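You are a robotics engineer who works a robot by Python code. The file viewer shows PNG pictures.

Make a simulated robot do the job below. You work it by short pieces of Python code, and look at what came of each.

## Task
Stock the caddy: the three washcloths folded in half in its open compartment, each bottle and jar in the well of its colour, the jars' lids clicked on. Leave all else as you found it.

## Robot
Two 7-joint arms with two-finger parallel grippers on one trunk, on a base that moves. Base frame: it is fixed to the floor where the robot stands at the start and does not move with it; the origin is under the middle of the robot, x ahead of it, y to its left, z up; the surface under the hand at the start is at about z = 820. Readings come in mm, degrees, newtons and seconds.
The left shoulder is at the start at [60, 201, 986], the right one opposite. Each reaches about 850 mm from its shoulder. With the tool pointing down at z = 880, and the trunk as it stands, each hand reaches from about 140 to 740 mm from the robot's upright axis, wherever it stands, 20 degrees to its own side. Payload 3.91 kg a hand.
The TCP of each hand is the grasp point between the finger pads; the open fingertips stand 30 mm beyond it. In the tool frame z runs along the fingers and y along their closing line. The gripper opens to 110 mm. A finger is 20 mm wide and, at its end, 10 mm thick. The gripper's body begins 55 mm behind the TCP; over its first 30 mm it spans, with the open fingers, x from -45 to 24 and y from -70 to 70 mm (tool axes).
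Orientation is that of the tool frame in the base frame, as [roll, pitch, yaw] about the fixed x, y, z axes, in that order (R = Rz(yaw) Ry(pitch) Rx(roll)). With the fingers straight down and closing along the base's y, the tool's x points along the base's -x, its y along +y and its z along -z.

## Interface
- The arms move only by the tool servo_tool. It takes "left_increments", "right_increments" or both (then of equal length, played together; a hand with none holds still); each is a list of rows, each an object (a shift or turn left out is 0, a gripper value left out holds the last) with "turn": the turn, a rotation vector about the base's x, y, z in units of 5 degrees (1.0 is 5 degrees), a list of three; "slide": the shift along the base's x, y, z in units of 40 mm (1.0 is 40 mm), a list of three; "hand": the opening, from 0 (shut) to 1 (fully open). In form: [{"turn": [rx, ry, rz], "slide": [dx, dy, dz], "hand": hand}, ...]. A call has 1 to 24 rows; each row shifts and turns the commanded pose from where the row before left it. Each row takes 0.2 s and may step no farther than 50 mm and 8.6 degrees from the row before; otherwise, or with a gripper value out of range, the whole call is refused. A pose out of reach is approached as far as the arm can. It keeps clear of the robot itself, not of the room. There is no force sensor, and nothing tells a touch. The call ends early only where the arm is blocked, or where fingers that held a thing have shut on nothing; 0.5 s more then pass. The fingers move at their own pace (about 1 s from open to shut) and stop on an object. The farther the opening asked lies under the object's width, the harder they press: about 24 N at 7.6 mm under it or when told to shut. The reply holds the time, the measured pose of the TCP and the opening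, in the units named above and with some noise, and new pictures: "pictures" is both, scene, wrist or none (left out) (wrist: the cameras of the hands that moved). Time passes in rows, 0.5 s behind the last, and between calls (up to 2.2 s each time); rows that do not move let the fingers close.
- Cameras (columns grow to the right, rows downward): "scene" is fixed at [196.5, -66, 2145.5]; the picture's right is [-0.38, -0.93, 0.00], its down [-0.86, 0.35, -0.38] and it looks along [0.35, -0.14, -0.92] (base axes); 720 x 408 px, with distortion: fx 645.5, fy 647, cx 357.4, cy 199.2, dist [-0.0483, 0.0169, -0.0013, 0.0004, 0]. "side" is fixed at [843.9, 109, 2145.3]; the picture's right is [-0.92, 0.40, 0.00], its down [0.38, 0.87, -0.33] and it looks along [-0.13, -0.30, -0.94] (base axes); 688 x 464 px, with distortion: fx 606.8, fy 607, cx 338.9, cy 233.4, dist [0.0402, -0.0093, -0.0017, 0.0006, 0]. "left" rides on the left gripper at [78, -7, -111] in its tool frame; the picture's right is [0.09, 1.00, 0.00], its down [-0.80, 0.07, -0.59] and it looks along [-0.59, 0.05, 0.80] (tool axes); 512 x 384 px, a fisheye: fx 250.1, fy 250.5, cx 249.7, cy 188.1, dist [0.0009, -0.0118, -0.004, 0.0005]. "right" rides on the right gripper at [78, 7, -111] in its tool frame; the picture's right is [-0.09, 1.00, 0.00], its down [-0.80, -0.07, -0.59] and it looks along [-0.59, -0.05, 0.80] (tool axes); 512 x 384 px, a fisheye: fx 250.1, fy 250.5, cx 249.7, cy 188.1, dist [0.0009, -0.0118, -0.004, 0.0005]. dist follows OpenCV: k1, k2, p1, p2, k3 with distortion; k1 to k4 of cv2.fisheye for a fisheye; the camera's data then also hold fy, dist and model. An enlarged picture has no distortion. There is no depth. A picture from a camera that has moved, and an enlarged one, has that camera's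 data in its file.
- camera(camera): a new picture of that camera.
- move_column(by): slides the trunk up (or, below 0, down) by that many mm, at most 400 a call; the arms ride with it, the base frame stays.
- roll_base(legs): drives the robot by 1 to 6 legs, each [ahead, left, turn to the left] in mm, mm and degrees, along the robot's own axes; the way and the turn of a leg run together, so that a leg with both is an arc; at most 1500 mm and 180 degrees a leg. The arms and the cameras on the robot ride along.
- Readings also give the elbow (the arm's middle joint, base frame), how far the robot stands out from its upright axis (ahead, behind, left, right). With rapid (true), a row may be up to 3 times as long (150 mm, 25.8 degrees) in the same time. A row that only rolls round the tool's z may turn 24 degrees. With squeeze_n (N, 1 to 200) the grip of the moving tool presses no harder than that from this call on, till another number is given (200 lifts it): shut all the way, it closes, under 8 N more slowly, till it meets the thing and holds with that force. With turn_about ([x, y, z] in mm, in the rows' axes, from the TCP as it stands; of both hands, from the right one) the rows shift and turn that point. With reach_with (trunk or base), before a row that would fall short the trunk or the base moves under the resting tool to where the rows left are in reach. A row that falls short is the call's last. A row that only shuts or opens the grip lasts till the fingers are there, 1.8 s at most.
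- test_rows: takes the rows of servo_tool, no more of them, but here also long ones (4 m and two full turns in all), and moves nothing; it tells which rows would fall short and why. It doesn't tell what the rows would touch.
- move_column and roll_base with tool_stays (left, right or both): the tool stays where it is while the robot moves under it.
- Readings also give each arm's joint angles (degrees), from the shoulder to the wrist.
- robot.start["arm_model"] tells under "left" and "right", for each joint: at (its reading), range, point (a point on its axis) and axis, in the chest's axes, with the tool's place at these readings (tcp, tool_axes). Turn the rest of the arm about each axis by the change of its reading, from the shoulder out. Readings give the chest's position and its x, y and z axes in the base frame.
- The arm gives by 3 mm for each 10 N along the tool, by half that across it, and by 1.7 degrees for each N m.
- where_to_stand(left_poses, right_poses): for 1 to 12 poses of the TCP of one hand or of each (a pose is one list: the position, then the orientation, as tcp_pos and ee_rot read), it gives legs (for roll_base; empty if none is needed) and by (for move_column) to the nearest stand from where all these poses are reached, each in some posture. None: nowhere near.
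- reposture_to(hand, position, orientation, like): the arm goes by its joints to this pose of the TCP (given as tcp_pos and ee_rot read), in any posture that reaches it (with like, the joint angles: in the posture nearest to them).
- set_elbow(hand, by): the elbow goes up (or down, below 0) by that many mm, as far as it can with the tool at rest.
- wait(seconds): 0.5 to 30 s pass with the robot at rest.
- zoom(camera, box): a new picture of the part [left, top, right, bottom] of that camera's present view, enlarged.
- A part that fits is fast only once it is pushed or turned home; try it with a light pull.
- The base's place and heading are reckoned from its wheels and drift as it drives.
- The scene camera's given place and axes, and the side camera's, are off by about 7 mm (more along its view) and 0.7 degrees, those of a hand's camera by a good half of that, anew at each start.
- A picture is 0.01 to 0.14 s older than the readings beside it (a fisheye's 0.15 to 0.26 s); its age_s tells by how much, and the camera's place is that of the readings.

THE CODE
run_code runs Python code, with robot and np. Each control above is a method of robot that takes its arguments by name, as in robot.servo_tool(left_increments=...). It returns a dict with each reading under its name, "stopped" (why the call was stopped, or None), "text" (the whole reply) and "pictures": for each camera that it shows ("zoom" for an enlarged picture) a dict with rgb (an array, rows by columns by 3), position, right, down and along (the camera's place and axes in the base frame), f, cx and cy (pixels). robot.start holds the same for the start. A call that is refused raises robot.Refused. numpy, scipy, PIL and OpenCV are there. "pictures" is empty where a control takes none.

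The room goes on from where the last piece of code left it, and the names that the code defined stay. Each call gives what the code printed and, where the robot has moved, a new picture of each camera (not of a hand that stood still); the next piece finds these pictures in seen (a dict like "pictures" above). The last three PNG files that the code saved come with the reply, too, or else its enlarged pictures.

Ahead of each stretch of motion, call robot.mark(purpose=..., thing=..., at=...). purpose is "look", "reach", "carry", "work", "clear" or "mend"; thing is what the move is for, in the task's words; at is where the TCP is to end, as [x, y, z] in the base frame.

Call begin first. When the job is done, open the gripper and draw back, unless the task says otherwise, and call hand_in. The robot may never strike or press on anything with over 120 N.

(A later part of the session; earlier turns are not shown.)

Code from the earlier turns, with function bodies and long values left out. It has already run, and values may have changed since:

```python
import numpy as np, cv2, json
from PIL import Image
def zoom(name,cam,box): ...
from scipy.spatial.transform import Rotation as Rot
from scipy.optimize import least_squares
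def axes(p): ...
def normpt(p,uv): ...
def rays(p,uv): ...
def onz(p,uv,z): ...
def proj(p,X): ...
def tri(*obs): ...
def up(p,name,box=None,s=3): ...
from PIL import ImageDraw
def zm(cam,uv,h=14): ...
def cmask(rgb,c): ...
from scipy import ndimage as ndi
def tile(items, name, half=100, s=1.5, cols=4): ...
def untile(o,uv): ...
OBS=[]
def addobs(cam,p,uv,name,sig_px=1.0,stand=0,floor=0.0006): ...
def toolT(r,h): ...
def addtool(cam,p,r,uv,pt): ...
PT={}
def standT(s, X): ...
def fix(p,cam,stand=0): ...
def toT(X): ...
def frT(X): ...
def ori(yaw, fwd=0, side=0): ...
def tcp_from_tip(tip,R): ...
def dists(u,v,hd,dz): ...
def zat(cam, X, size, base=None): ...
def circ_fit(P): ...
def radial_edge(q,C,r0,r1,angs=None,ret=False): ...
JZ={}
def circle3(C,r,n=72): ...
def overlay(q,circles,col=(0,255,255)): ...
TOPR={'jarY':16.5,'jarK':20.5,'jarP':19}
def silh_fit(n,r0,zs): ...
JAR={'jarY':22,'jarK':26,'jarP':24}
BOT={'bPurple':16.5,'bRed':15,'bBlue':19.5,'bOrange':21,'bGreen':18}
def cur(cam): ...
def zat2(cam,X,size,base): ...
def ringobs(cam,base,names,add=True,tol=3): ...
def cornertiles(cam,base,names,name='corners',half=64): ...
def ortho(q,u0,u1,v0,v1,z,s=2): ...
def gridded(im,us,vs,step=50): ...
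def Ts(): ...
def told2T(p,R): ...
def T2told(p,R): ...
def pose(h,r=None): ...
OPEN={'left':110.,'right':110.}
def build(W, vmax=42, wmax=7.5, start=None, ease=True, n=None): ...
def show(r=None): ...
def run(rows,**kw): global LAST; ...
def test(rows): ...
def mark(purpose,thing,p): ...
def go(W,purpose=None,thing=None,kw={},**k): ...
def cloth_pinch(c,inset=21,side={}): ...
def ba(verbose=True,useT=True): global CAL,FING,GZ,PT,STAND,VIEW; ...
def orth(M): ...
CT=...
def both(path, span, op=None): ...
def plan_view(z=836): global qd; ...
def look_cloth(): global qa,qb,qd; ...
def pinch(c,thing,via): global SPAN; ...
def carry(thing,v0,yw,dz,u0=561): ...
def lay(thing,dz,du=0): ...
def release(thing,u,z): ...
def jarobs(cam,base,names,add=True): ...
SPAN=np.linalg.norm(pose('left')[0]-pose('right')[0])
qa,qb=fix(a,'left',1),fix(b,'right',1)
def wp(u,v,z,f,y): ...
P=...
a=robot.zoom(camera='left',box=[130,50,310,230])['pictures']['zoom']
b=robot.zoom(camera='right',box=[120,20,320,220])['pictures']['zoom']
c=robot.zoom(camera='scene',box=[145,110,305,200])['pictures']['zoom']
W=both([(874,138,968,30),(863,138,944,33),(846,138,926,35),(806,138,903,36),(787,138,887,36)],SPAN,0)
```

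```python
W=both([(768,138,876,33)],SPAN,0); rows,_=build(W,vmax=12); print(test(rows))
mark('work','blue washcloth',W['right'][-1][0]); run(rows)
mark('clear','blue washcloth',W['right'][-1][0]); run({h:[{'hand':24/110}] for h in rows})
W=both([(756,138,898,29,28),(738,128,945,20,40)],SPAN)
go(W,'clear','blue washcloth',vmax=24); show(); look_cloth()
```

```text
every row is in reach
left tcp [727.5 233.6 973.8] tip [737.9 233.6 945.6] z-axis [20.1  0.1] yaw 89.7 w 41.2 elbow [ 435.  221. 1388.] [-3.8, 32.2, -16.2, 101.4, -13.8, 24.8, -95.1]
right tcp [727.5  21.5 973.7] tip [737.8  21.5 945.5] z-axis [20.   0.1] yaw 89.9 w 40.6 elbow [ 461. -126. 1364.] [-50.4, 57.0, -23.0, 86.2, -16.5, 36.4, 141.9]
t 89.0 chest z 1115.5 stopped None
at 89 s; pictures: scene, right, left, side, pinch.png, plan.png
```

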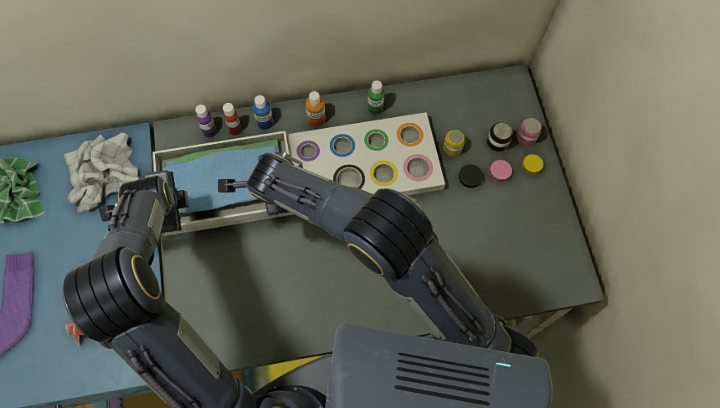

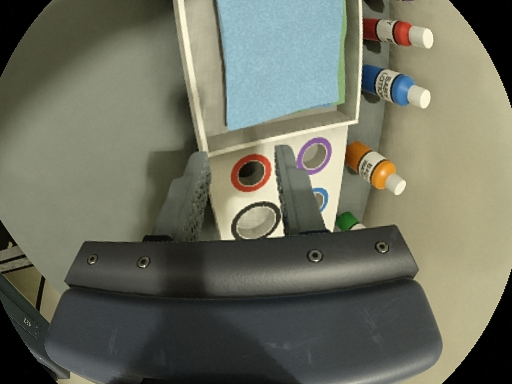

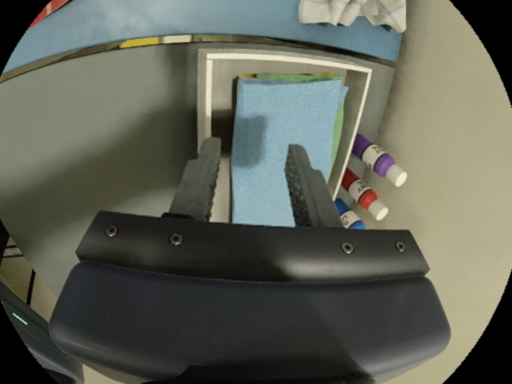

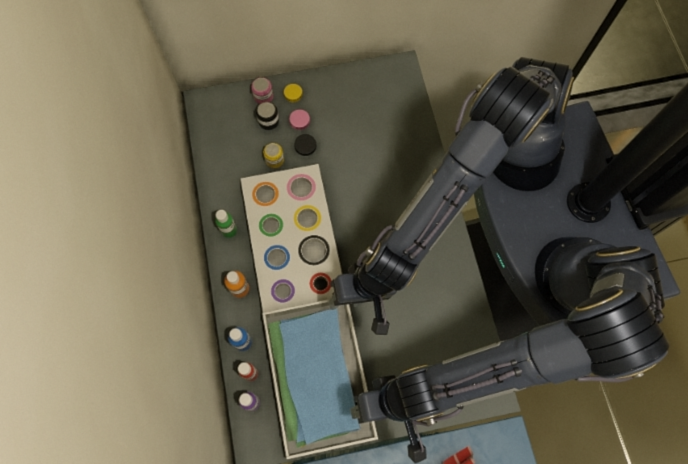

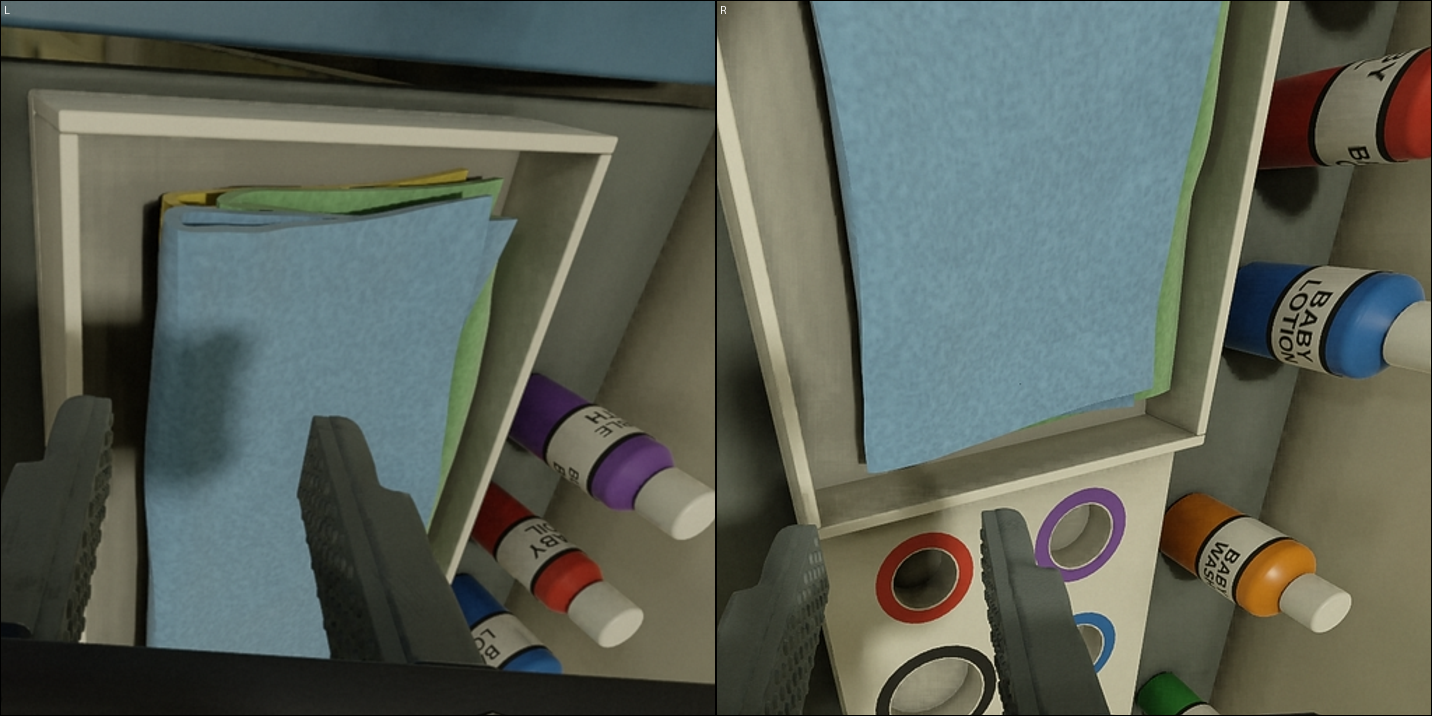

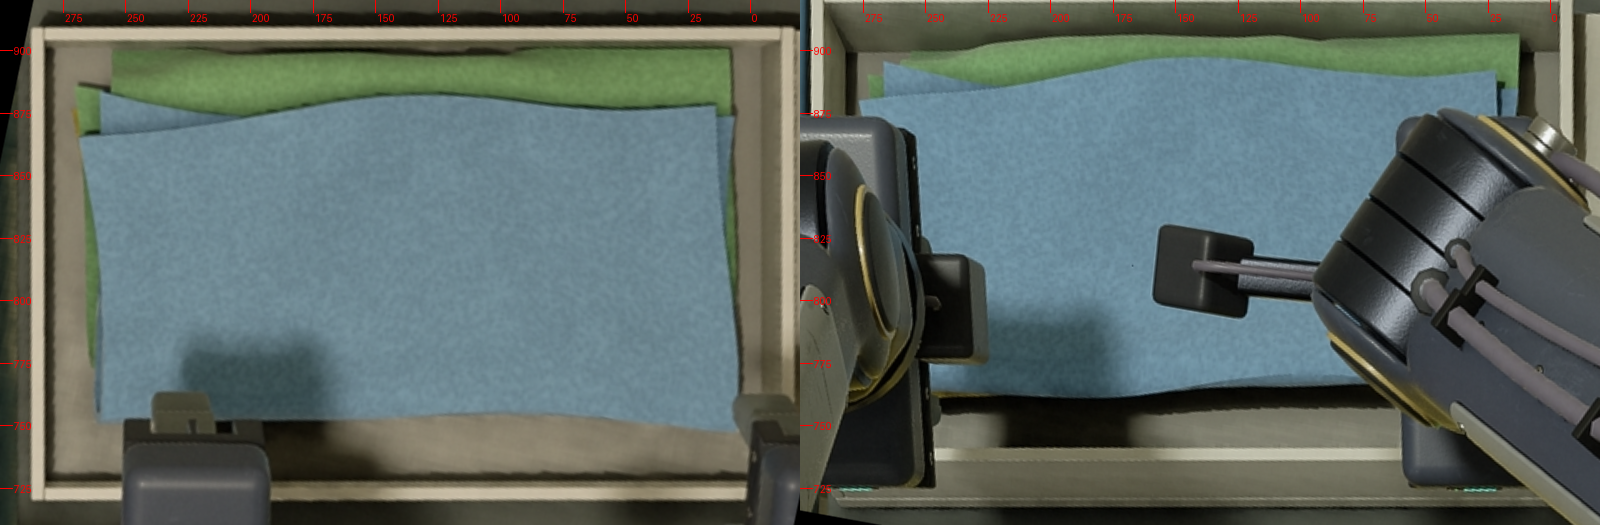

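```python
L4,R4=seen['left'],seen['right']
it=ringobs('right',R4,['red','purple'])
def samp(q,X,sig=0.7):
    img=cv2.GaussianBlur(q['rgb'].astype(np.float32),(0,0),sig); uv=proj(q,X.reshape(-1,3))
    return np.stack([ndi.map_coordinates(img[...,c],[uv[:,1],uv[:,0]],order=1,mode='nearest') for c in range(3)],1).reshape(X.shape[:-1]+(3,))
def unwrap(q,C,r,z0,z1,s=5):
    d=q['position'][:2]-C[:2]; a0=np.arctan2(d[1],d[0]); a=a0+np.radians(np.linspace(-85,85,171)); z=np.arange(z1,z0,-1/s)
    A,Zz=np.meshgrid(a,z); return samp(q,np.stack([C[0]+r*np.cos(A),C[1]+r*np.sin(A),Zz],-1)),z
ims=[]
for n in BOT:
    im,z=unwrap(fix(JZ['scene',n],'scene'),PT[n],BOT[n],812,905); ims.append(im)
    g=np.median(im[:,30:140].sum(2),1); dg=ndi.gaussian_filter1d(g,2,order=1)
    print(n,toT(PT[n]),'white from',z[np.argmin(dg+1e3*(z>875))].round(1),'to',z[np.argmax(dg-1e3*(z<875))].round(1))
for n in JAR:
    im,z=unwrap(fix(JZ['scene',n],'scene'),PT[n],JAR[n],812,905); ims.append(im)
    g=np.median(im[:,30:140].sum(2),1); dg=ndi.gaussian_filter1d(g,2,order=1)
    print(n,toT(PT[n]),'white from',z[np.argmin(dg+1e3*(z>850))].round(1),'to',z[np.argmax(dg-1e3*((z<850)|(z>863)))].round(1))
im=Image.fromarray(np.clip(np.hstack(ims)*1.4,0,255).astype(np.uint8)); d=ImageDraw.Draw(im)
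for zz in range(820,905,10): y=(905-zz)*5; d.line([0,y,10,y],fill=(255,0,0)); d.text((12,y-5),str(zz),fill=(255,0,0))
im.save('unwrap.png')
```

```text
right red [-0.6 -1.1] -0.01 0.05 90
right purple [-0.55 -1.16] -0.02 0.05 90
bPurple [961.5 164.2 926. ] white from 858.8 to 883.4
bRed [954.6 105.  927.4] white from 859.8 to 884.4
bBlue [962.   34.5 926.6] white from 858.6 to 883.4
bOrange [950.6 -84.2 927.1] white from 858.8 to 883.8
bGreen [ 954.4 -225.8  925.9] white from 858.2 to 883.2
jarY [ 821.2 -382.4  873.9] white from 845.0 to 860.2
jarK [ 818.  -489.8  873.9] white from 845.2 to 860.2
jarP [ 819.3 -561.   873.9] white from 844.2 to 859.2
at 89 s; pictures: unwrap.png
```

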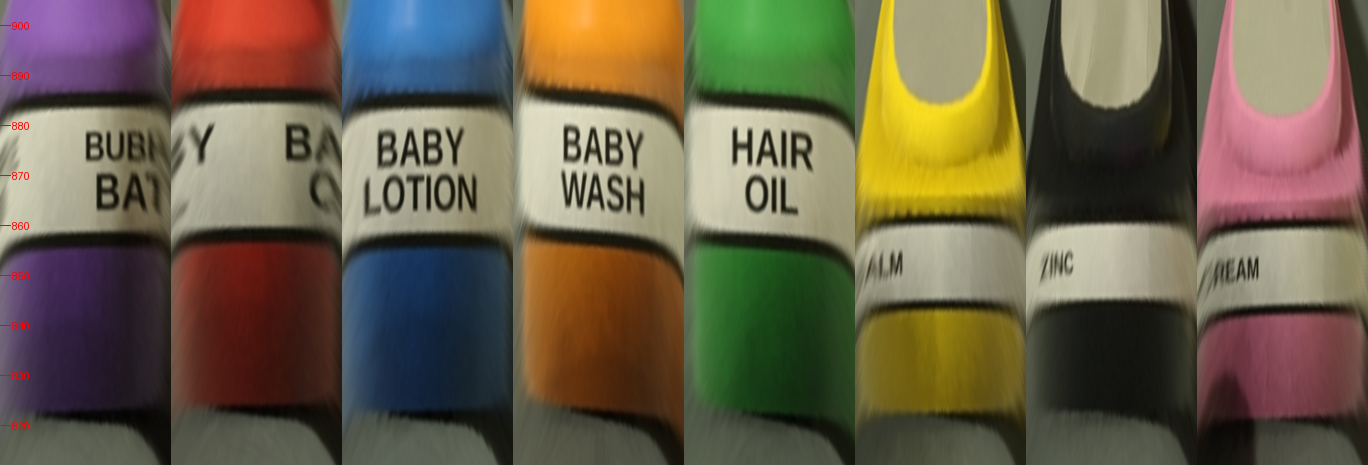

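```python
def model_pts(q,m,feats):
    # m: x,y,z (bottom centre, world), tx,ty tilt (deg) and named sizes
    B=np.array([m['x'],m['y'],m['z']]); Rm=Rot.from_rotvec(np.radians([m.get('tx',0),m.get('ty',0),0])).as_matrix()
    c=Rm.T@(q['position']-B); a0=np.arctan2(c[1],c[0]); dd=np.hypot(c[0],c[1]); P=[];Tn=[];pol=[]
    val=lambda v:m[v] if isinstance(v,str) else v
    for f in feats:
        if f[0]=='sil':
            r=val(f[1]); b=np.arccos(min(r/dd,.99)); z=np.linspace(f[2],f[3],14)
            for s in (f[4] if len(f)>4 else (-1,1)):
                P.append(np.c_[np.full(14,r*np.cos(a0+s*b)),np.full(14,r*np.sin(a0+s*b)),z]); Tn.append(np.tile([0,0,1.],(14,1))); pol+=[0]*14
        else:
            r=val(f[1]); h=val(f[2]); lo,hi=f[4] if len(f)>4 else (-62,62); k=max(8,int((hi-lo)/5)); a=a0+np.radians(np.linspace(lo,hi,k))
            P.append(np.c_[r*np.cos(a),r*np.sin(a),np.full(k,h)]); Tn.append(np.c_[-np.sin(a),np.cos(a),np.zeros(k)]); pol+=[f[3]]*k
    P=np.vstack(P)@Rm.T+B; Tn=np.vstack(Tn)@Rm.T
    return P,Tn,np.array(pol)
def fit_model(views,m,free,search=(2.5,1.2,.6),prior={},mask=None):
    m=dict(m); imgs=[cv2.GaussianBlur(q['rgb'].astype(np.float32),(0,0),0.8) for q,_ in views]
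    for w in search:
        meas=[]
        for (q,feats),img in zip(views,imgs):
            P,Tn,pol=model_pts(q,m,feats); uv=proj(q,P); t=proj(q,P+0.1*Tn)-uv; t/=np.linalg.norm(t,axis=1)[:,None]; nrm=np.c_[t[:,1],-t[:,0]]
            upv=proj(q,P+[0,0,.1])-uv; nrm*=np.where((nrm*upv).sum(1)<0,-1,1)[:,None]
            sc=q['f']/np.linalg.norm(P-q['position'],axis=1); ss=np.linspace(-w-.3,w+.3,81)
            S_=uv[:,None]+nrm[:,None]*(ss[None,:,None]*sc[:,None,None])
            v=np.stack([ndi.map_coordinates(img[...,c],[S_[...,1],S_[...,0]],order=1,mode='nearest') for c in range(3)],-1)
            g=ndi.gaussian_filter1d(v,max(1,0.08/(ss[1]-ss[0])),axis=1,order=1)/(ss[1]-ss[0]); G=np.where(pol[:,None]==0,np.linalg.norm(g,axis=2),pol[:,None]*g.sum(2)/1.73)
            i=np.argmax(G[:,3:-3],1)+3; e=S_[np.arange(len(i)),i]; H,Wd=img.shape[:2]
            ok=(G[np.arange(len(i)),i]>8)&(uv[:,0]>2)&(uv[:,0]<Wd-3)&(uv[:,1]>2)&(uv[:,1]<H-3)
            meas.append((e,nrm,sc,ok))
        m0=dict(m)
        def res(x):
            mm=dict(m0); mm.update(zip(free,x)); r=[]
            for (q,feats),(e,nrm,sc,ok) in zip(views,meas):
                P,_,_=model_pts(q,mm,feats); r.append((((proj(q,P)-e)*nrm).sum(1)/sc)[ok])
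            r.append([(mm[k]-v[0])/v[1]*0.1 for k,v in prior.items()])
            return np.concatenate(r)
        sol=least_squares(res,[m[k] for k in free],loss='cauchy',f_scale=0.12); m.update(zip(free,sol.x))
    m['med']=float(np.median(abs(sol.fun))); m['n']=len(sol.fun); return m
def draw_model(q,m,feats,col=(0,255,255)):
    im=np.ascontiguousarray(q['rgb'].copy())
    for p_ in proj(q,model_pts(q,m,feats)[0]): cv2.circle(im,(int(round(p_[0]*16)),int(round(p_[1]*16))),14,col,-1,cv2.LINE_AA,4)
    o=dict(q); o['rgb']=im; return o
def mstr(m,keys): return str(toT([m['x'],m['y'],m['z']]).round(2).tolist())+' '+' '.join('%s=%.2f'%(k,m[k]) for k in keys if k in m)
ZT=822.0
FB=[('sil','r',6,32),('sil','rc',88,101),('arc','rl','h1',1),('arc','rl','h2',-1),('arc','rc','h3',1)]
BM={};it=[]
for n in BOT:
    m=dict(x=PT[n][0],y=PT[n][1],z=ZT,r=BOT[n],rl=BOT[n]+.4,rc=11,h1=36.5,h2=61,h3=84.5)
    qs,qd_=fix(JZ['scene',n],'scene'),fix(JZ['side',n],'side')
    m=fit_model([(qs,FB),(qd_,FB)],m,['x','y','r','rl','rc','h1','h2','h3'],search=(1.5,.8,.5)); BM[n]=m
    print(n,mstr(m,['r','rl','rc','h1','h2','h3','med','n']),toT(PT[n]))
    it+=[(n,draw_model(qs,m,FB),None),(n,draw_model(qd_,m,FB),None)]
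_=tile(it[0::2]+it[1::2],'bots',half=205,s=.8,cols=5)
FJ=[('sil','r',4,19),('arc','rl','h1',1),('arc','rl','h2',-1),('arc','rt','ht',0,(-180,175))]
JM={};it=[]
for n in JAR:
    m=dict(x=PT[n][0],y=PT[n][1],z=ZT,r=JAR[n],rl=JAR[n]+.4,rt=TOPR[n] if n!='jarP' else 18.45,h1=22.5,h2=37.5,ht=52)
    qs,qd_=fix(JZ['scene',n],'scene'),fix(JZ['side',n],'side')
    m=fit_model([(qs,FJ),(qd_,FJ)],m,['x','y','r','rl','rt','h1','h2','ht'],search=(.9,.5,.3)); JM[n]=m
    print(n,mstr(m,['r','rl','rt','h1','h2','ht','med','n']),toT(PT[n]))
    it+=[(n,draw_model(qs,m,FJ),None),(n,draw_model(qd_,m,FJ),None)]
_=tile(it[0::2]+it[1::2],'jars',half=205,s=1,cols=3)
```

```text
bPurple [961.8, 164.34, 822.0] r=16.43 rl=16.48 rc=11.48 h1=36.02 h2=60.84 h3=82.64 med=0.07 n=256.00 [961.5 164.2 926. ]
bRed [955.47, 105.17, 822.0] r=14.89 rl=15.11 rc=11.47 h1=36.32 h2=61.14 h3=82.62 med=0.05 n=256.00 [954.6 105.  927.4]
bBlue [962.31, 34.59, 822.0] r=19.43 rl=19.53 rc=11.49 h1=36.08 h2=60.94 h3=82.66 med=0.06 n=256.00 [962.   34.5 926.6]
bOrange [951.13, -84.87, 822.0] r=21.00 rl=21.03 rc=11.49 h1=35.83 h2=60.71 h3=82.56 med=0.07 n=254.00 [950.6 -84.2 927.1]
bGreen [954.56, -226.33, 822.0] r=18.03 rl=17.89 rc=11.54 h1=35.46 h2=60.41 h3=82.46 med=0.08 n=256.00 [ 954.4 -225.8  925.9]
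jarY [821.1, -382.35, 822.0] r=22.04 rl=22.30 rt=16.45 h1=23.86 h2=38.97 ht=52.10 med=0.04 n=294.00 [ 821.2 -382.4  873.9]
jarK [818.0, -489.74, 822.0] r=25.87 rl=26.27 rt=20.41 h1=23.90 h2=39.06 ht=52.17 med=0.05 n=294.00 [ 818.  -489.8  873.9]
jarP [818.98, -560.48, 822.0] r=23.99 rl=24.30 rt=19.03 h1=23.59 h2=38.73 ht=52.86 med=0.07 n=294.00 [ 819.3 -561.   873.9]
at 89 s; pictures: bots.png, jars.png
```

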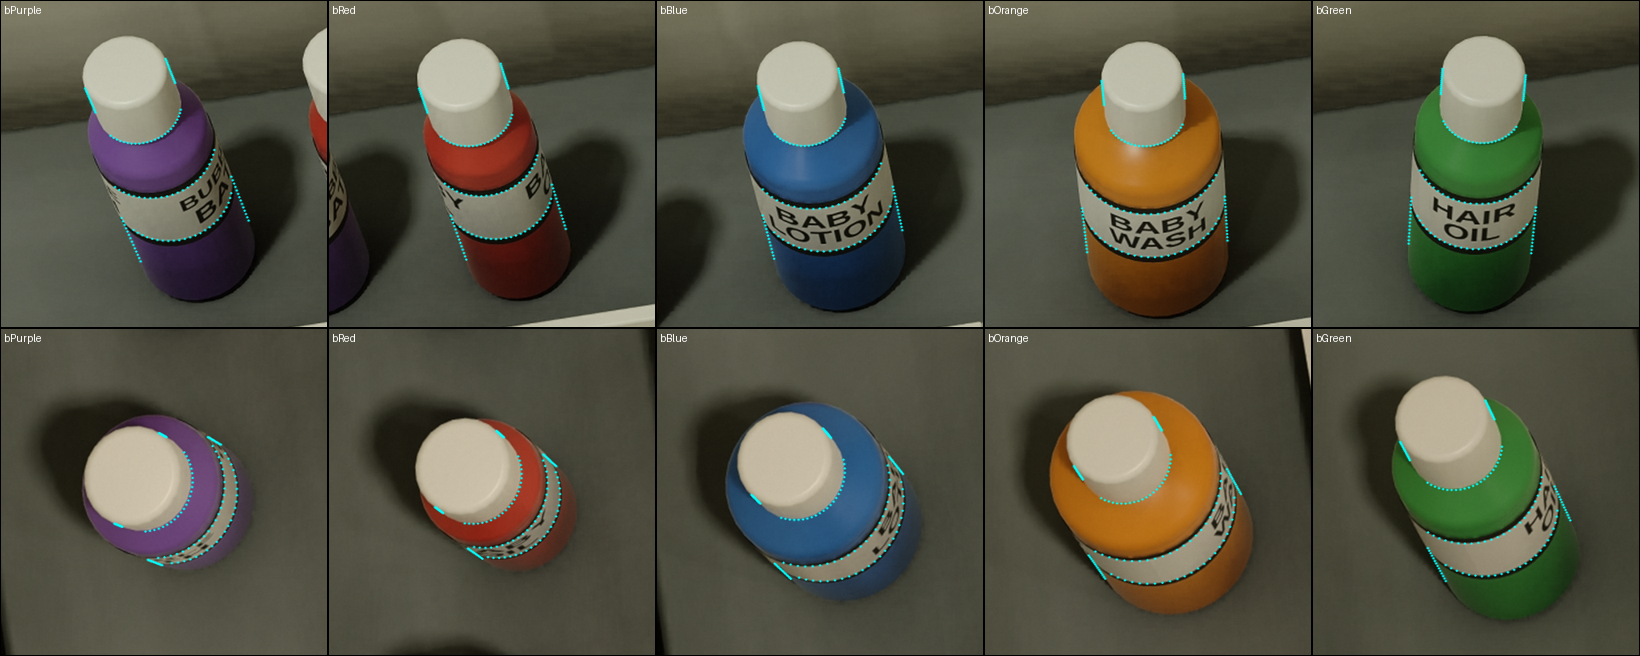

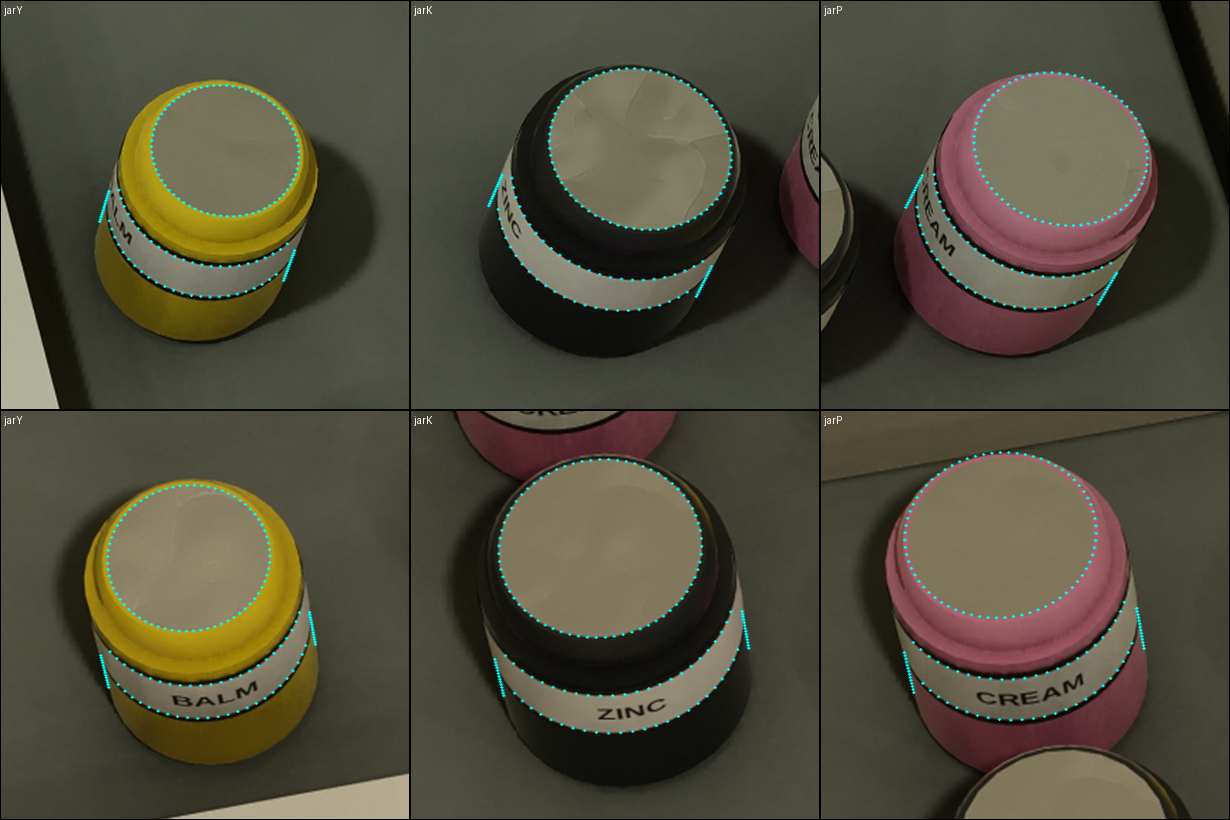

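```python
OBS[:]=[o for o in OBS if o['name'] not in('jarP','bPurple','bRed','bBlue','bOrange','bGreen')]
for n in BOT:
    BM[n].update(r=BOT[n],rl=BOT[n]+.3,rc=11.5)
    m=fit_model([(fix(JZ['scene',n],'scene'),FB),(fix(JZ['side',n],'side'),FB)],BM[n],['x','y','h1','h2','h3'],search=(.6,.4)); BM[n]=m; print(n,mstr(m,['h1','h2','h3','med']))
for n in BOT: BM[n].update(h1=36.3,h2=61.1,h3=82.6)
RB=ori(180,30); GZB=70.0
def cen(m): return toT([m['x'],m['y'],m['z']])
def grasp_pt(m): return cen(m)+[0,0,GZB]
g=grasp_pt(BM['bOrange'])
go({'right':[(g-110*RB[:,2]+[-25,12,-12],ori(172,29),56),(g-48*RB[:,2],RB,56)]},'reach','orange bottle',vmax=[40,24]); show()
def hand_fit(h,m,feats,free,size=62,search=(3,1.5,.7,.4),prior={},zc=50,name='fit'):
    base=cur(h); p=zat2(h,np.array([m['x'],m['y'],m['z']+zc]),size,base); q=fix(p,h,1)
    m2=fit_model([(q,feats)],m,free,search=search,prior=prior)
    print('fit',mstr(m2,['tx','ty','med','n']),'shift',(cen(m2)-cen(m)).round(2).tolist())
    return m2,q
m2,q=hand_fit('right',BM['bOrange'],FB,['x','y','z'])
_=tile([('o',draw_model(q,m2,FB),None)],'fit',half=256,s=1.5,cols=1)
```

```text
bPurple [961.86, 164.34, 822.0] h1=36.57 h2=61.39 h3=82.59 med=0.09
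bRed [955.52, 105.15, 822.0] h1=36.68 h2=61.49 h3=82.63 med=0.09
bBlue [962.33, 34.57, 822.0] h1=36.65 h2=61.48 h3=82.65 med=0.09
bOrange [951.14, -84.89, 822.0] h1=36.45 h2=61.28 h3=82.57 med=0.09
bGreen [954.57, -226.35, 822.0] h1=36.30 h2=61.17 h3=82.39 med=0.10
left tcp [727.2 233.3 973.9] tip [737.5 233.3 945.7] z-axis [20.1  0.1] yaw 89.7 w 41.2 elbow [ 435.  221. 1389.] [-3.8, 32.1, -16.3, 101.6, -13.8, 24.7, -95.1]
right tcp [927.1 -85.6 933.3] tip [942.  -85.5 907.3] z-axis [29.8  0.2] yaw -179.9 w 56.6 elbow [ 588. -222. 1267.] [-16.0, 67.4, -2.6, 59.1, -44.3, 36.3, 46.8]
t 92.5 chest z 1115.7 stopped None
fit [949.97, -86.26, 824.9] med=0.24 n=24.00 shift [-1.17, -1.37, 2.9]
at 92 s; pictures: scene, right, side, fit.png
```

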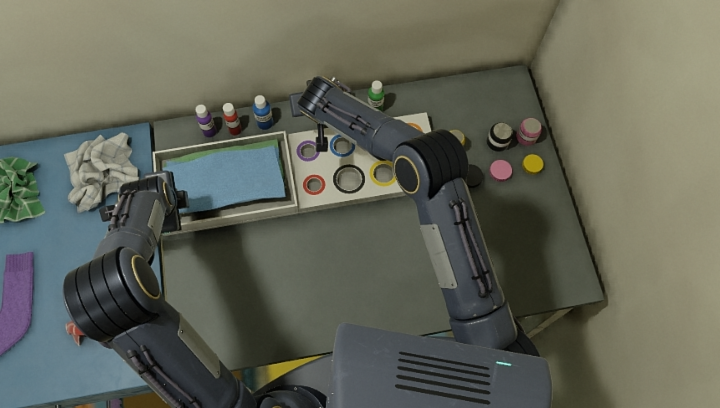

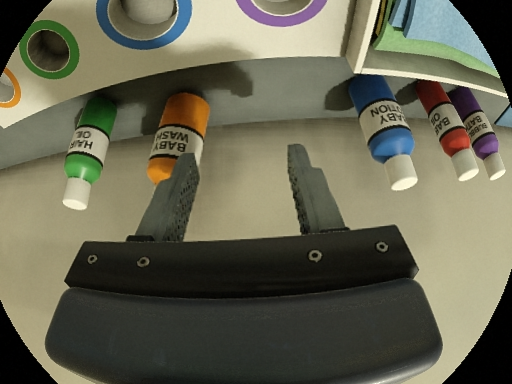

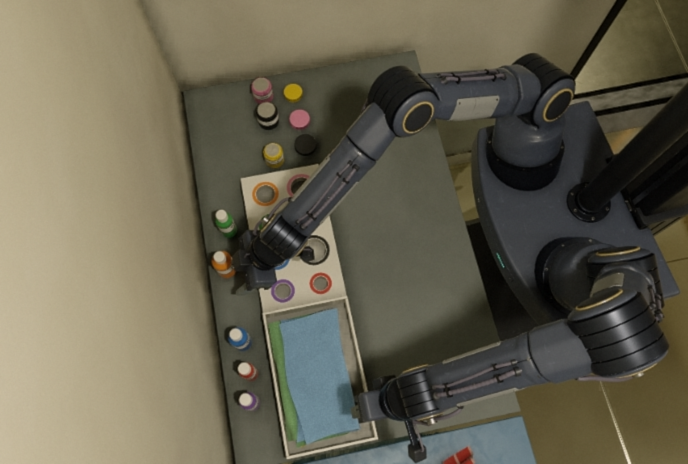

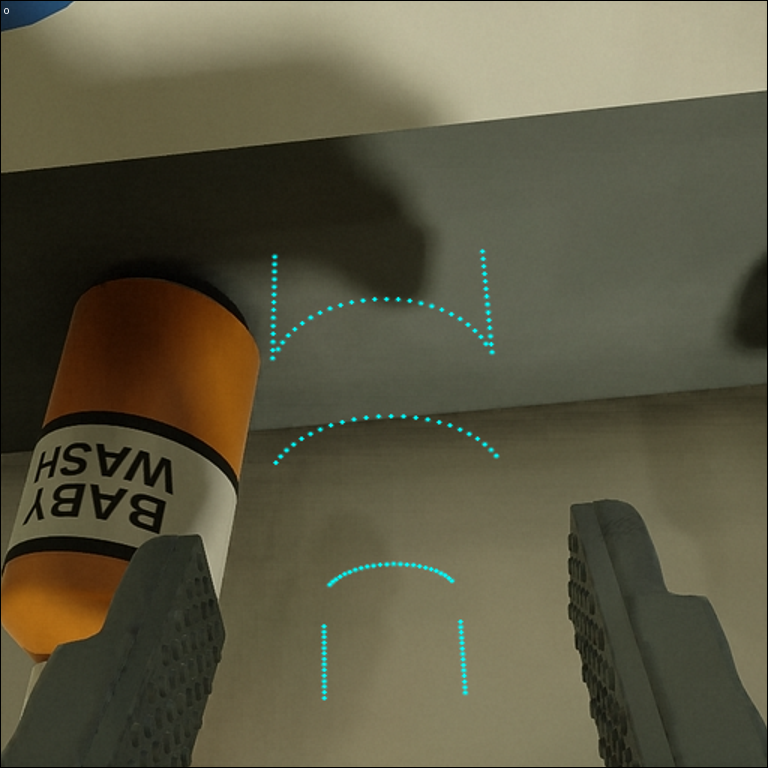

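```python
d=robot.zoom(camera='side',box=[190,225,290,310])['pictures']['zoom']; Image.fromarray(d['rgb']).save('sd.png'); qd=fix(d,'side')
b=robot.zoom(camera='right',box=[110,70,270,230])['pictures']['zoom']; Image.fromarray(b['rgb']).save('hr.png'); qb=fix(b,'right',1)
c=robot.zoom(camera='scene',box=[285,60,400,150])['pictures']['zoom']; Image.fromarray(c['rgb']).save('sc.png'); qc=fix(c,'scene')
o_=OPEN['right']; OPEN['right']=40
rows,paths=build({'right':[(g-110*RB[:,2]+[-25,12,-12],ori(172,29),56),(g-48*RB[:,2],RB,56)]},vmax=[40,24],start={'right':(np.array([727.5,21.5,973.7]),ori(90,20))}); OPEN['right']=o_
for p,R,o in zip(*paths['right']): print(p,'tips',p+30*R[:,2]+o/2*R[:,1],p+30*R[:,2]-o/2*R[:,1])
```

```text
[727.5  21.5 973.7] tips [756.6  21.5 952.3] [719.   21.5 938.7]
[732.3  14.9 973.9] tips [761.8  16.2 952.9] [723.7  13.3 938.7]
[741.8   3.5 974.3] tips [772.    7.3 953.7] [733.3  -1.1 938.9]
[752.4  -7.2 974.6] tips [782.8  -0.7 954.3] [744.3 -14.9 939.1]
[763.8 -17.3 974.8] tips [794.2  -8.1 954.7] [756.7 -28.1 939.5]
[776.2 -26.8 974.9] tips [806.1 -14.7 954.9] [770.3 -40.6 940. ]
[789.3 -35.6 975.1] tips [818.4 -20.6 954.9] [785.1 -52.3 940.7]
[803.1 -43.8 975.2] tips [830.9 -26.  954.6] [801.  -63.2 941.5]
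[817.5 -51.3 975.2] tips [843.7 -30.9 954.1] [817.8 -73.2 942.5]
[832.4 -58.3 975.2] tips [856.6 -35.4 953.4] [835.4 -82.3 943.7]
[847.7 -64.6 975.3] tips [869.7 -39.5 952.6] [853.8 -90.4 944.9]
[863.4 -70.3 975.3] tips [882.7 -43.4 951.5] [872.9 -97.5 946.4]
[879.7 -75.4 973.2] tips [897.2 -47.6 948.6] [ 891.5 -103.2  945.4]
[898.2 -79.8 960.2] tips [914.7 -51.9 935. ] [ 911.3 -107.7  933.2]
[918.1 -83.4 941.7] tips [933.5 -55.5 916. ] [ 932.5 -111.4  915.4]
[927.1 -84.9 933.6] tips [942.1 -56.9 907.6] [ 942.1 -112.9  907.6]
at 93 s; pictures: sd.png, hr.png, sc.png
```

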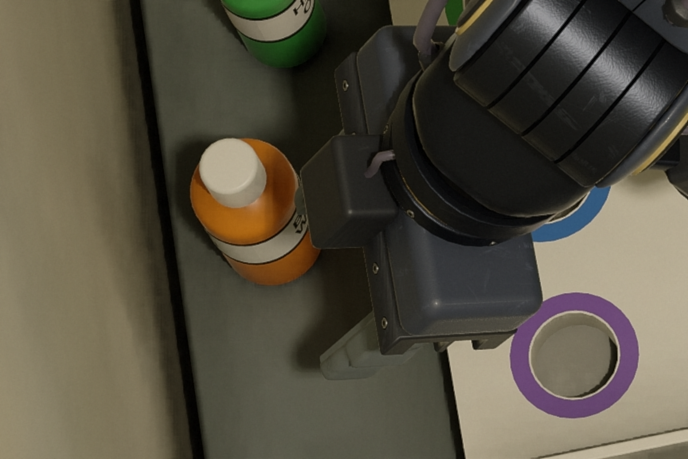

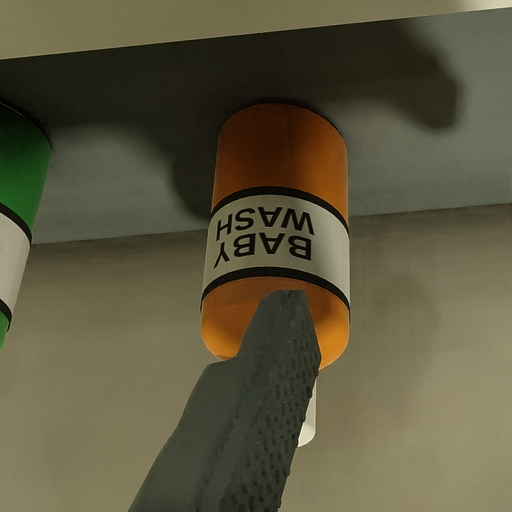

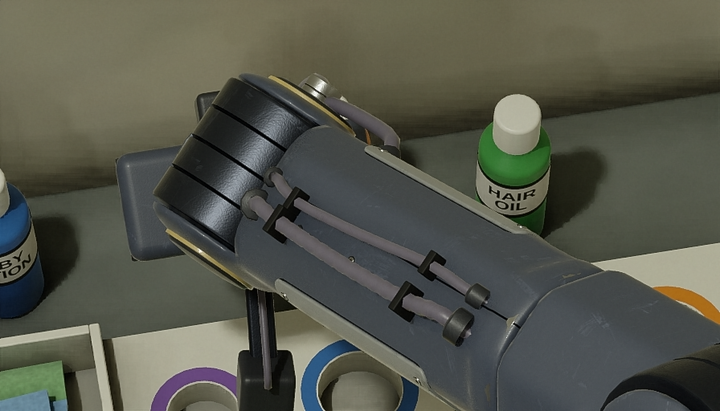

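```python
X,e=tri((qd,(229,168)),(qb,(284,430))); print(toT(X),e)
X=onz(qd,(229,168),926.5); print(toT(X))
m=dict(BM['bOrange']); m.update(x=X[0],y=X[1])
FBh=[('sil','r',6,32),('arc','rl','h1',1),('arc','rl','h2',-1,(-62,62))]
m1=fit_model([(qd,FB)],m,['x','y']); print('side',mstr(m1,['med','n']))
m2=fit_model([(qb,FBh)],m1,['x','y','z']); print('hand',mstr(m2,['med','n']))
m3=fit_model([(qd,FB),(qb,FBh)],m1,['x','y','z','tx','ty']); print('both',mstr(m3,['tx','ty','med','n']))
_=tile([('side',draw_model(qd,m1,FB),(256,230)),('hand',draw_model(qb,m2,FBh),None)],'fit',half=256,s=1.2,cols=2)
for n in('bGreen','bBlue','bRed','bPurple'):
    q=fix(zat('side',frT(cen(BM[n])+[0,0,50]),48),'side'); mm=fit_model([(q,FB)],BM[n],['x','y']); print(n,(cen(mm)-cen(BM[n])).round(2),round(mm['med'],2))
for n in('bGreen','bBlue'): _=hand_fit('right',BM[n],FB,['x','y','z'])
_=ringobs('right',cur('right'),['green'])
```

```text
[ 973.  -133.   922.6] [2.0, 2.0]
[ 972.1 -133.7  926.5]
side [972.73, -135.78, 822.0] med=0.07 n=116.00
hand [973.47, -136.56, 820.5] med=0.23 n=75.00
Traceback (most recent call last):
  File "code62", line 7, in <module>
    m3=fit_model([(qd,FB),(qb,FBh)],m1,['x','y','z','tx','ty']); print('both',mstr(m3,['tx','ty','med','n']))
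  File "code59", line 37, in fit_model
    sol=least_squares(res,[m[k] for k in free],loss='cauchy',f_scale=0.12); m.update(zip(free,sol.x))
                           ~^^^
KeyError: 'tx'
at 93 s; pictures: none, as the robot has not moved
```

```python
for M_ in (BM,JM):
    for n in M_: M_[n].update(tx=0.,ty=0.)
m1.update(tx=0.,ty=0.)
m2=fit_model([(qb,FBh)],m2,['x','y','z']); print('hand',mstr(m2,['med','n']))
m3=fit_model([(qd,FB),(qb,FBh)],m1,['x','y','z','tx','ty']); print('both',mstr(m3,['tx','ty','med','n']))
_=tile([('side',draw_model(qd,m1,FB),(256,230)),('hand',draw_model(qb,m2,FBh),None)],'fit',half=256,s=1.2,cols=2)
for n in('bGreen','bBlue','bRed','bPurple'):
    q=fix(zat('side',frT(cen(BM[n])+[0,0,50]),48),'side'); mm=fit_model([(q,FB)],BM[n],['x','y']); print(n,(cen(mm)-cen(BM[n])).round(2),round(mm['med'],2))
it=[]
for n in('bGreen','bBlue'):
    mm,q=hand_fit('right',BM[n],FB,['x','y','z']); it.append((n,draw_model(q,mm,FB),None))
it+=ringobs('right',cur('right'),['green'])
_=tile(it,'fit2',half=256,s=1,cols=3)
```

```text
hand [973.72, -136.64, 820.31] med=0.22 n=75.00
both [973.0, -136.54, 821.0] tx=-0.40 ty=-0.04 med=0.15 n=191.00
bGreen [ 0.1 -0.3  0. ] 0.05
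bBlue [ 0.2 -0.2  0. ] 0.03
bRed [ 0.1 -0.2  0. ] 0.04
bPurple [ 0.3 -0.3  0. ] 0.04
fit [954.98, -228.82, 821.43] tx=0.00 ty=0.00 med=0.11 n=128.00 shift [0.41, -2.48, -0.57]
fit [962.2, 34.27, 821.0] tx=0.00 ty=0.00 med=0.09 n=128.00 shift [-0.13, -0.3, -1.0]
right green [-0.79 -1.59] -0.03 0.04 90
at 93 s; pictures: fit.png, fit2.png
```

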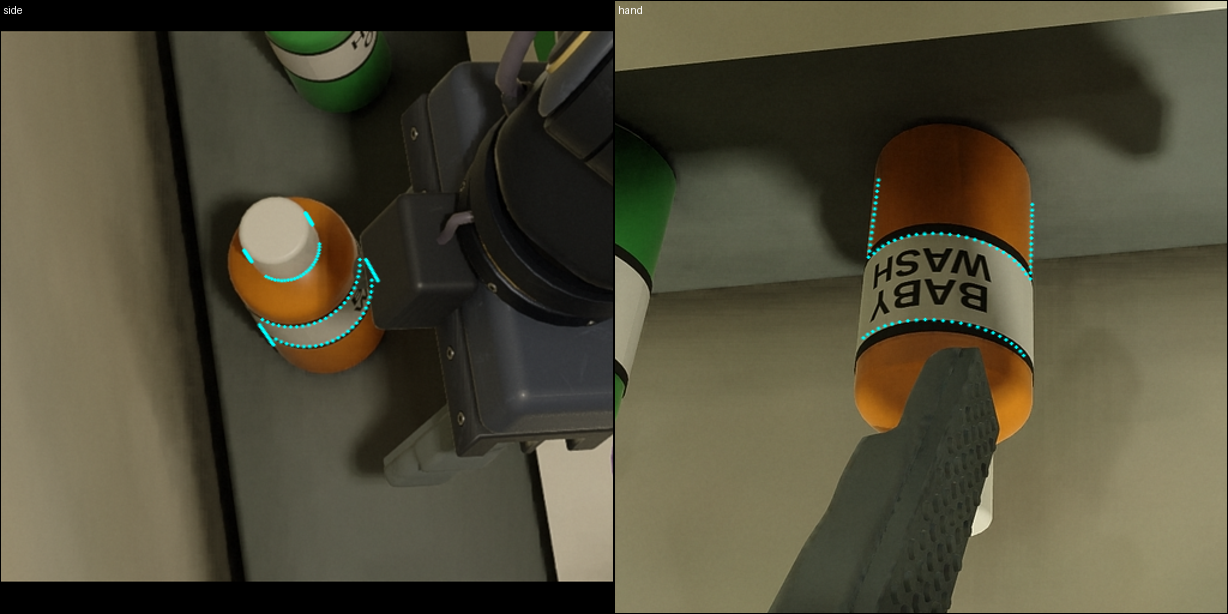

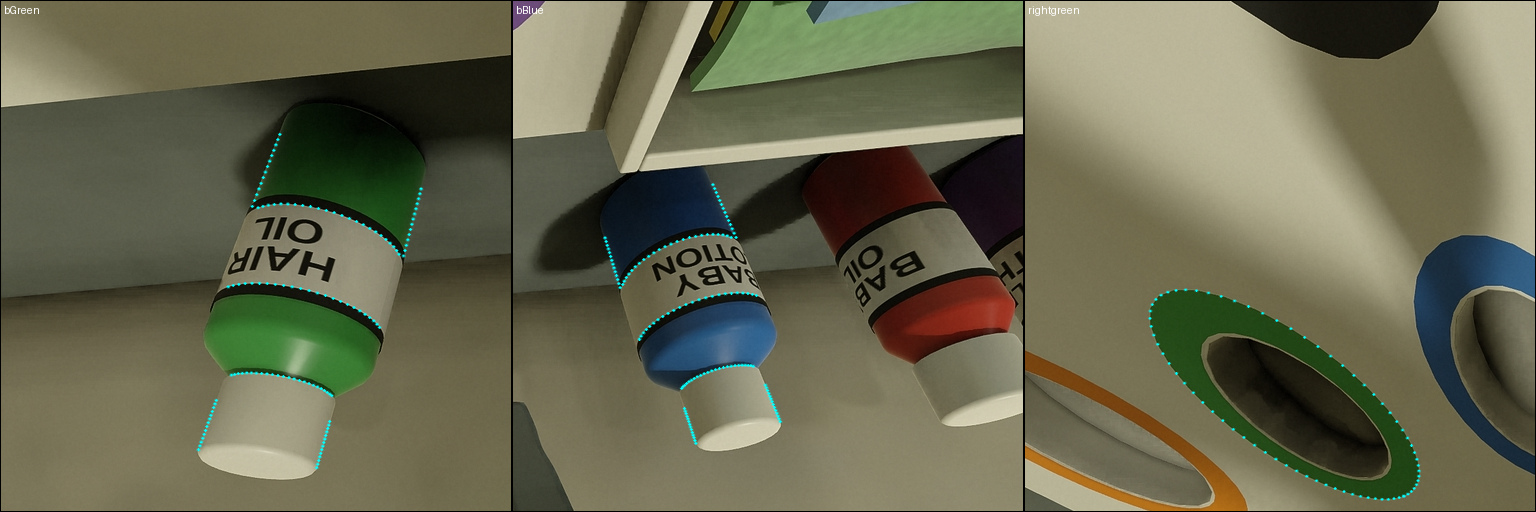

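```python
BM['bOrange'].update(x=m1['x'],y=m1['y'])
g=grasp_pt(BM['bOrange'])+[0.3,-0.7,0]
go({'right':[((920,-105,945),RB,60),((922,-131,948),RB,60),(g-56*RB[:,2],RB,60)]},'mend','orange bottle',vmax=16); show()
m2,q=hand_fit('right',BM['bOrange'],FB,['x','y','z'])
_=tile([('o',draw_model(q,m2,FB),None)],'fit',half=256,s=1.5,cols=1)
```

```text
left tcp [727.4 233.1 973.9] tip [737.7 233.2 945.7] z-axis [20.1  0.1] yaw 89.7 w 41.2 elbow [ 435.  221. 1389.] [-3.8, 32.2, -16.3, 101.6, -13.8, 24.7, -95.1]
right tcp [ 945.1 -135.4  940.8] tip [ 960.2 -135.5  914.9] z-axis [30.3 -0.1] yaw 179.7 w 59.4 elbow [ 591. -253. 1269.] [-10.9, 65.2, -1.5, 58.7, -43.2, 35.6, 40.9]
t 94.9 chest z 1115.7 stopped None
fit [972.27, -135.88, 821.23] tx=0.00 ty=0.00 med=0.07 n=128.00 shift [-0.46, -0.1, -0.77]
at 95 s; pictures: scene, right, side, fit.png
```

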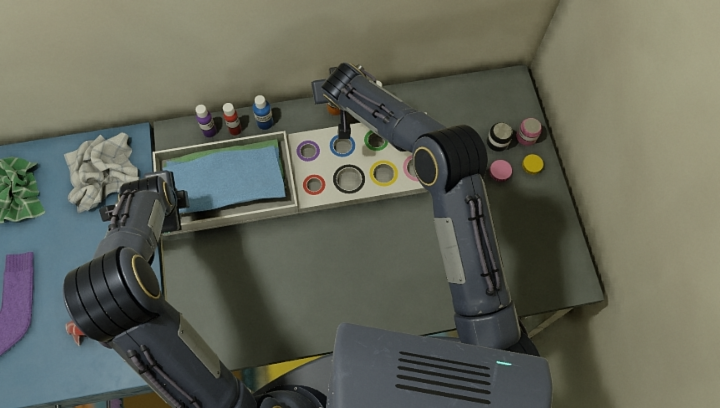

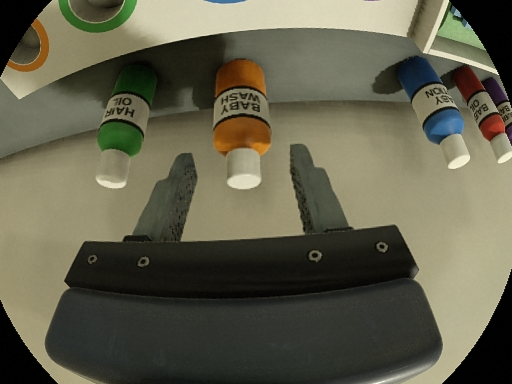

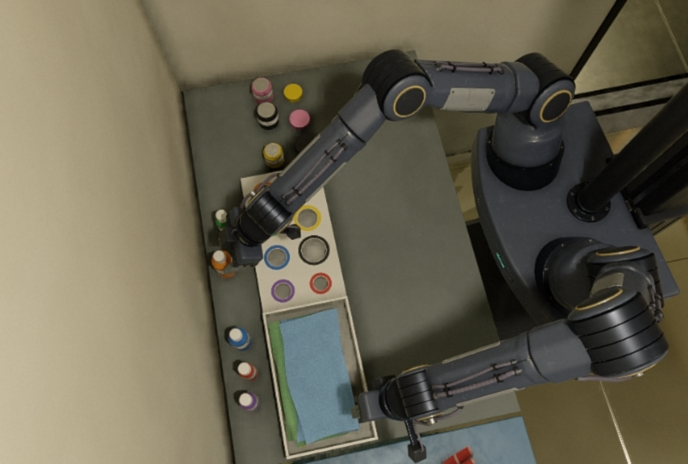

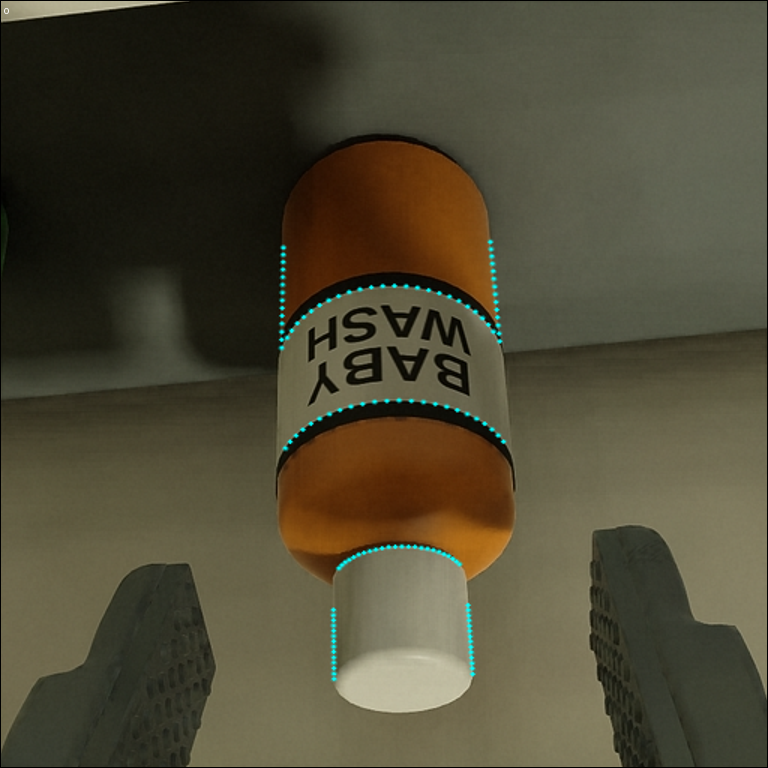

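```python
def grab(h,m,thing,R,gz,op):
    g=cen(m)+[0,0,gz]
    rows,_=build({h:[(g,R,op)]},vmax=20); t=test(rows); assert t=='every row is in reach',t
    rows[h]+=[{'hand':op/110},{'hand':0.0}]
    mark('reach',thing,g); run(rows); show()
def camtool(h,q):
    # the tool's pose (table frame) from the told place of its camera
    t,A=CT[h]; Rm=axes(q)@A.T; return told2T(np.array(q['position'])-Rm@t,Rm)
grab('right',m2,'orange bottle',RB,GZB,60)
mh,q=hand_fit('right',m2,FB,['x','y','z','tx','ty'],size=55,search=(2,1,.5))
_=tile([('o',draw_model(q,mh,FB),None)],'fit',half=256,s=1.5,cols=1); print(camtool('right',cur('right'))[0])
```

```text
left tcp [727.5 233.1 973.8] tip [737.8 233.2 945.6] z-axis [20.1  0.1] yaw 89.7 w 41.2 elbow [ 435.  221. 1389.] [-3.8, 32.2, -16.3, 101.6, -13.8, 24.7, -95.1]
right tcp [ 972.5 -135.9  891.3] tip [ 987.3 -135.9  865.2] z-axis [29.7  0.1] yaw -179.8 w 41.2 elbow [ 613. -246. 1214.] [-7.6, 74.9, 0.3, 47.0, -41.8, 36.6, 35.9]
t 97.3 chest z 1115.7 stopped None
fit [971.42, -136.53, 821.13] tx=-0.18 ty=0.83 med=0.04 n=120.00 shift [-0.85, -0.65, -0.1]
[ 971.7 -135.9  891.6]
at 97 s; pictures: scene, right, side, fit.png
```

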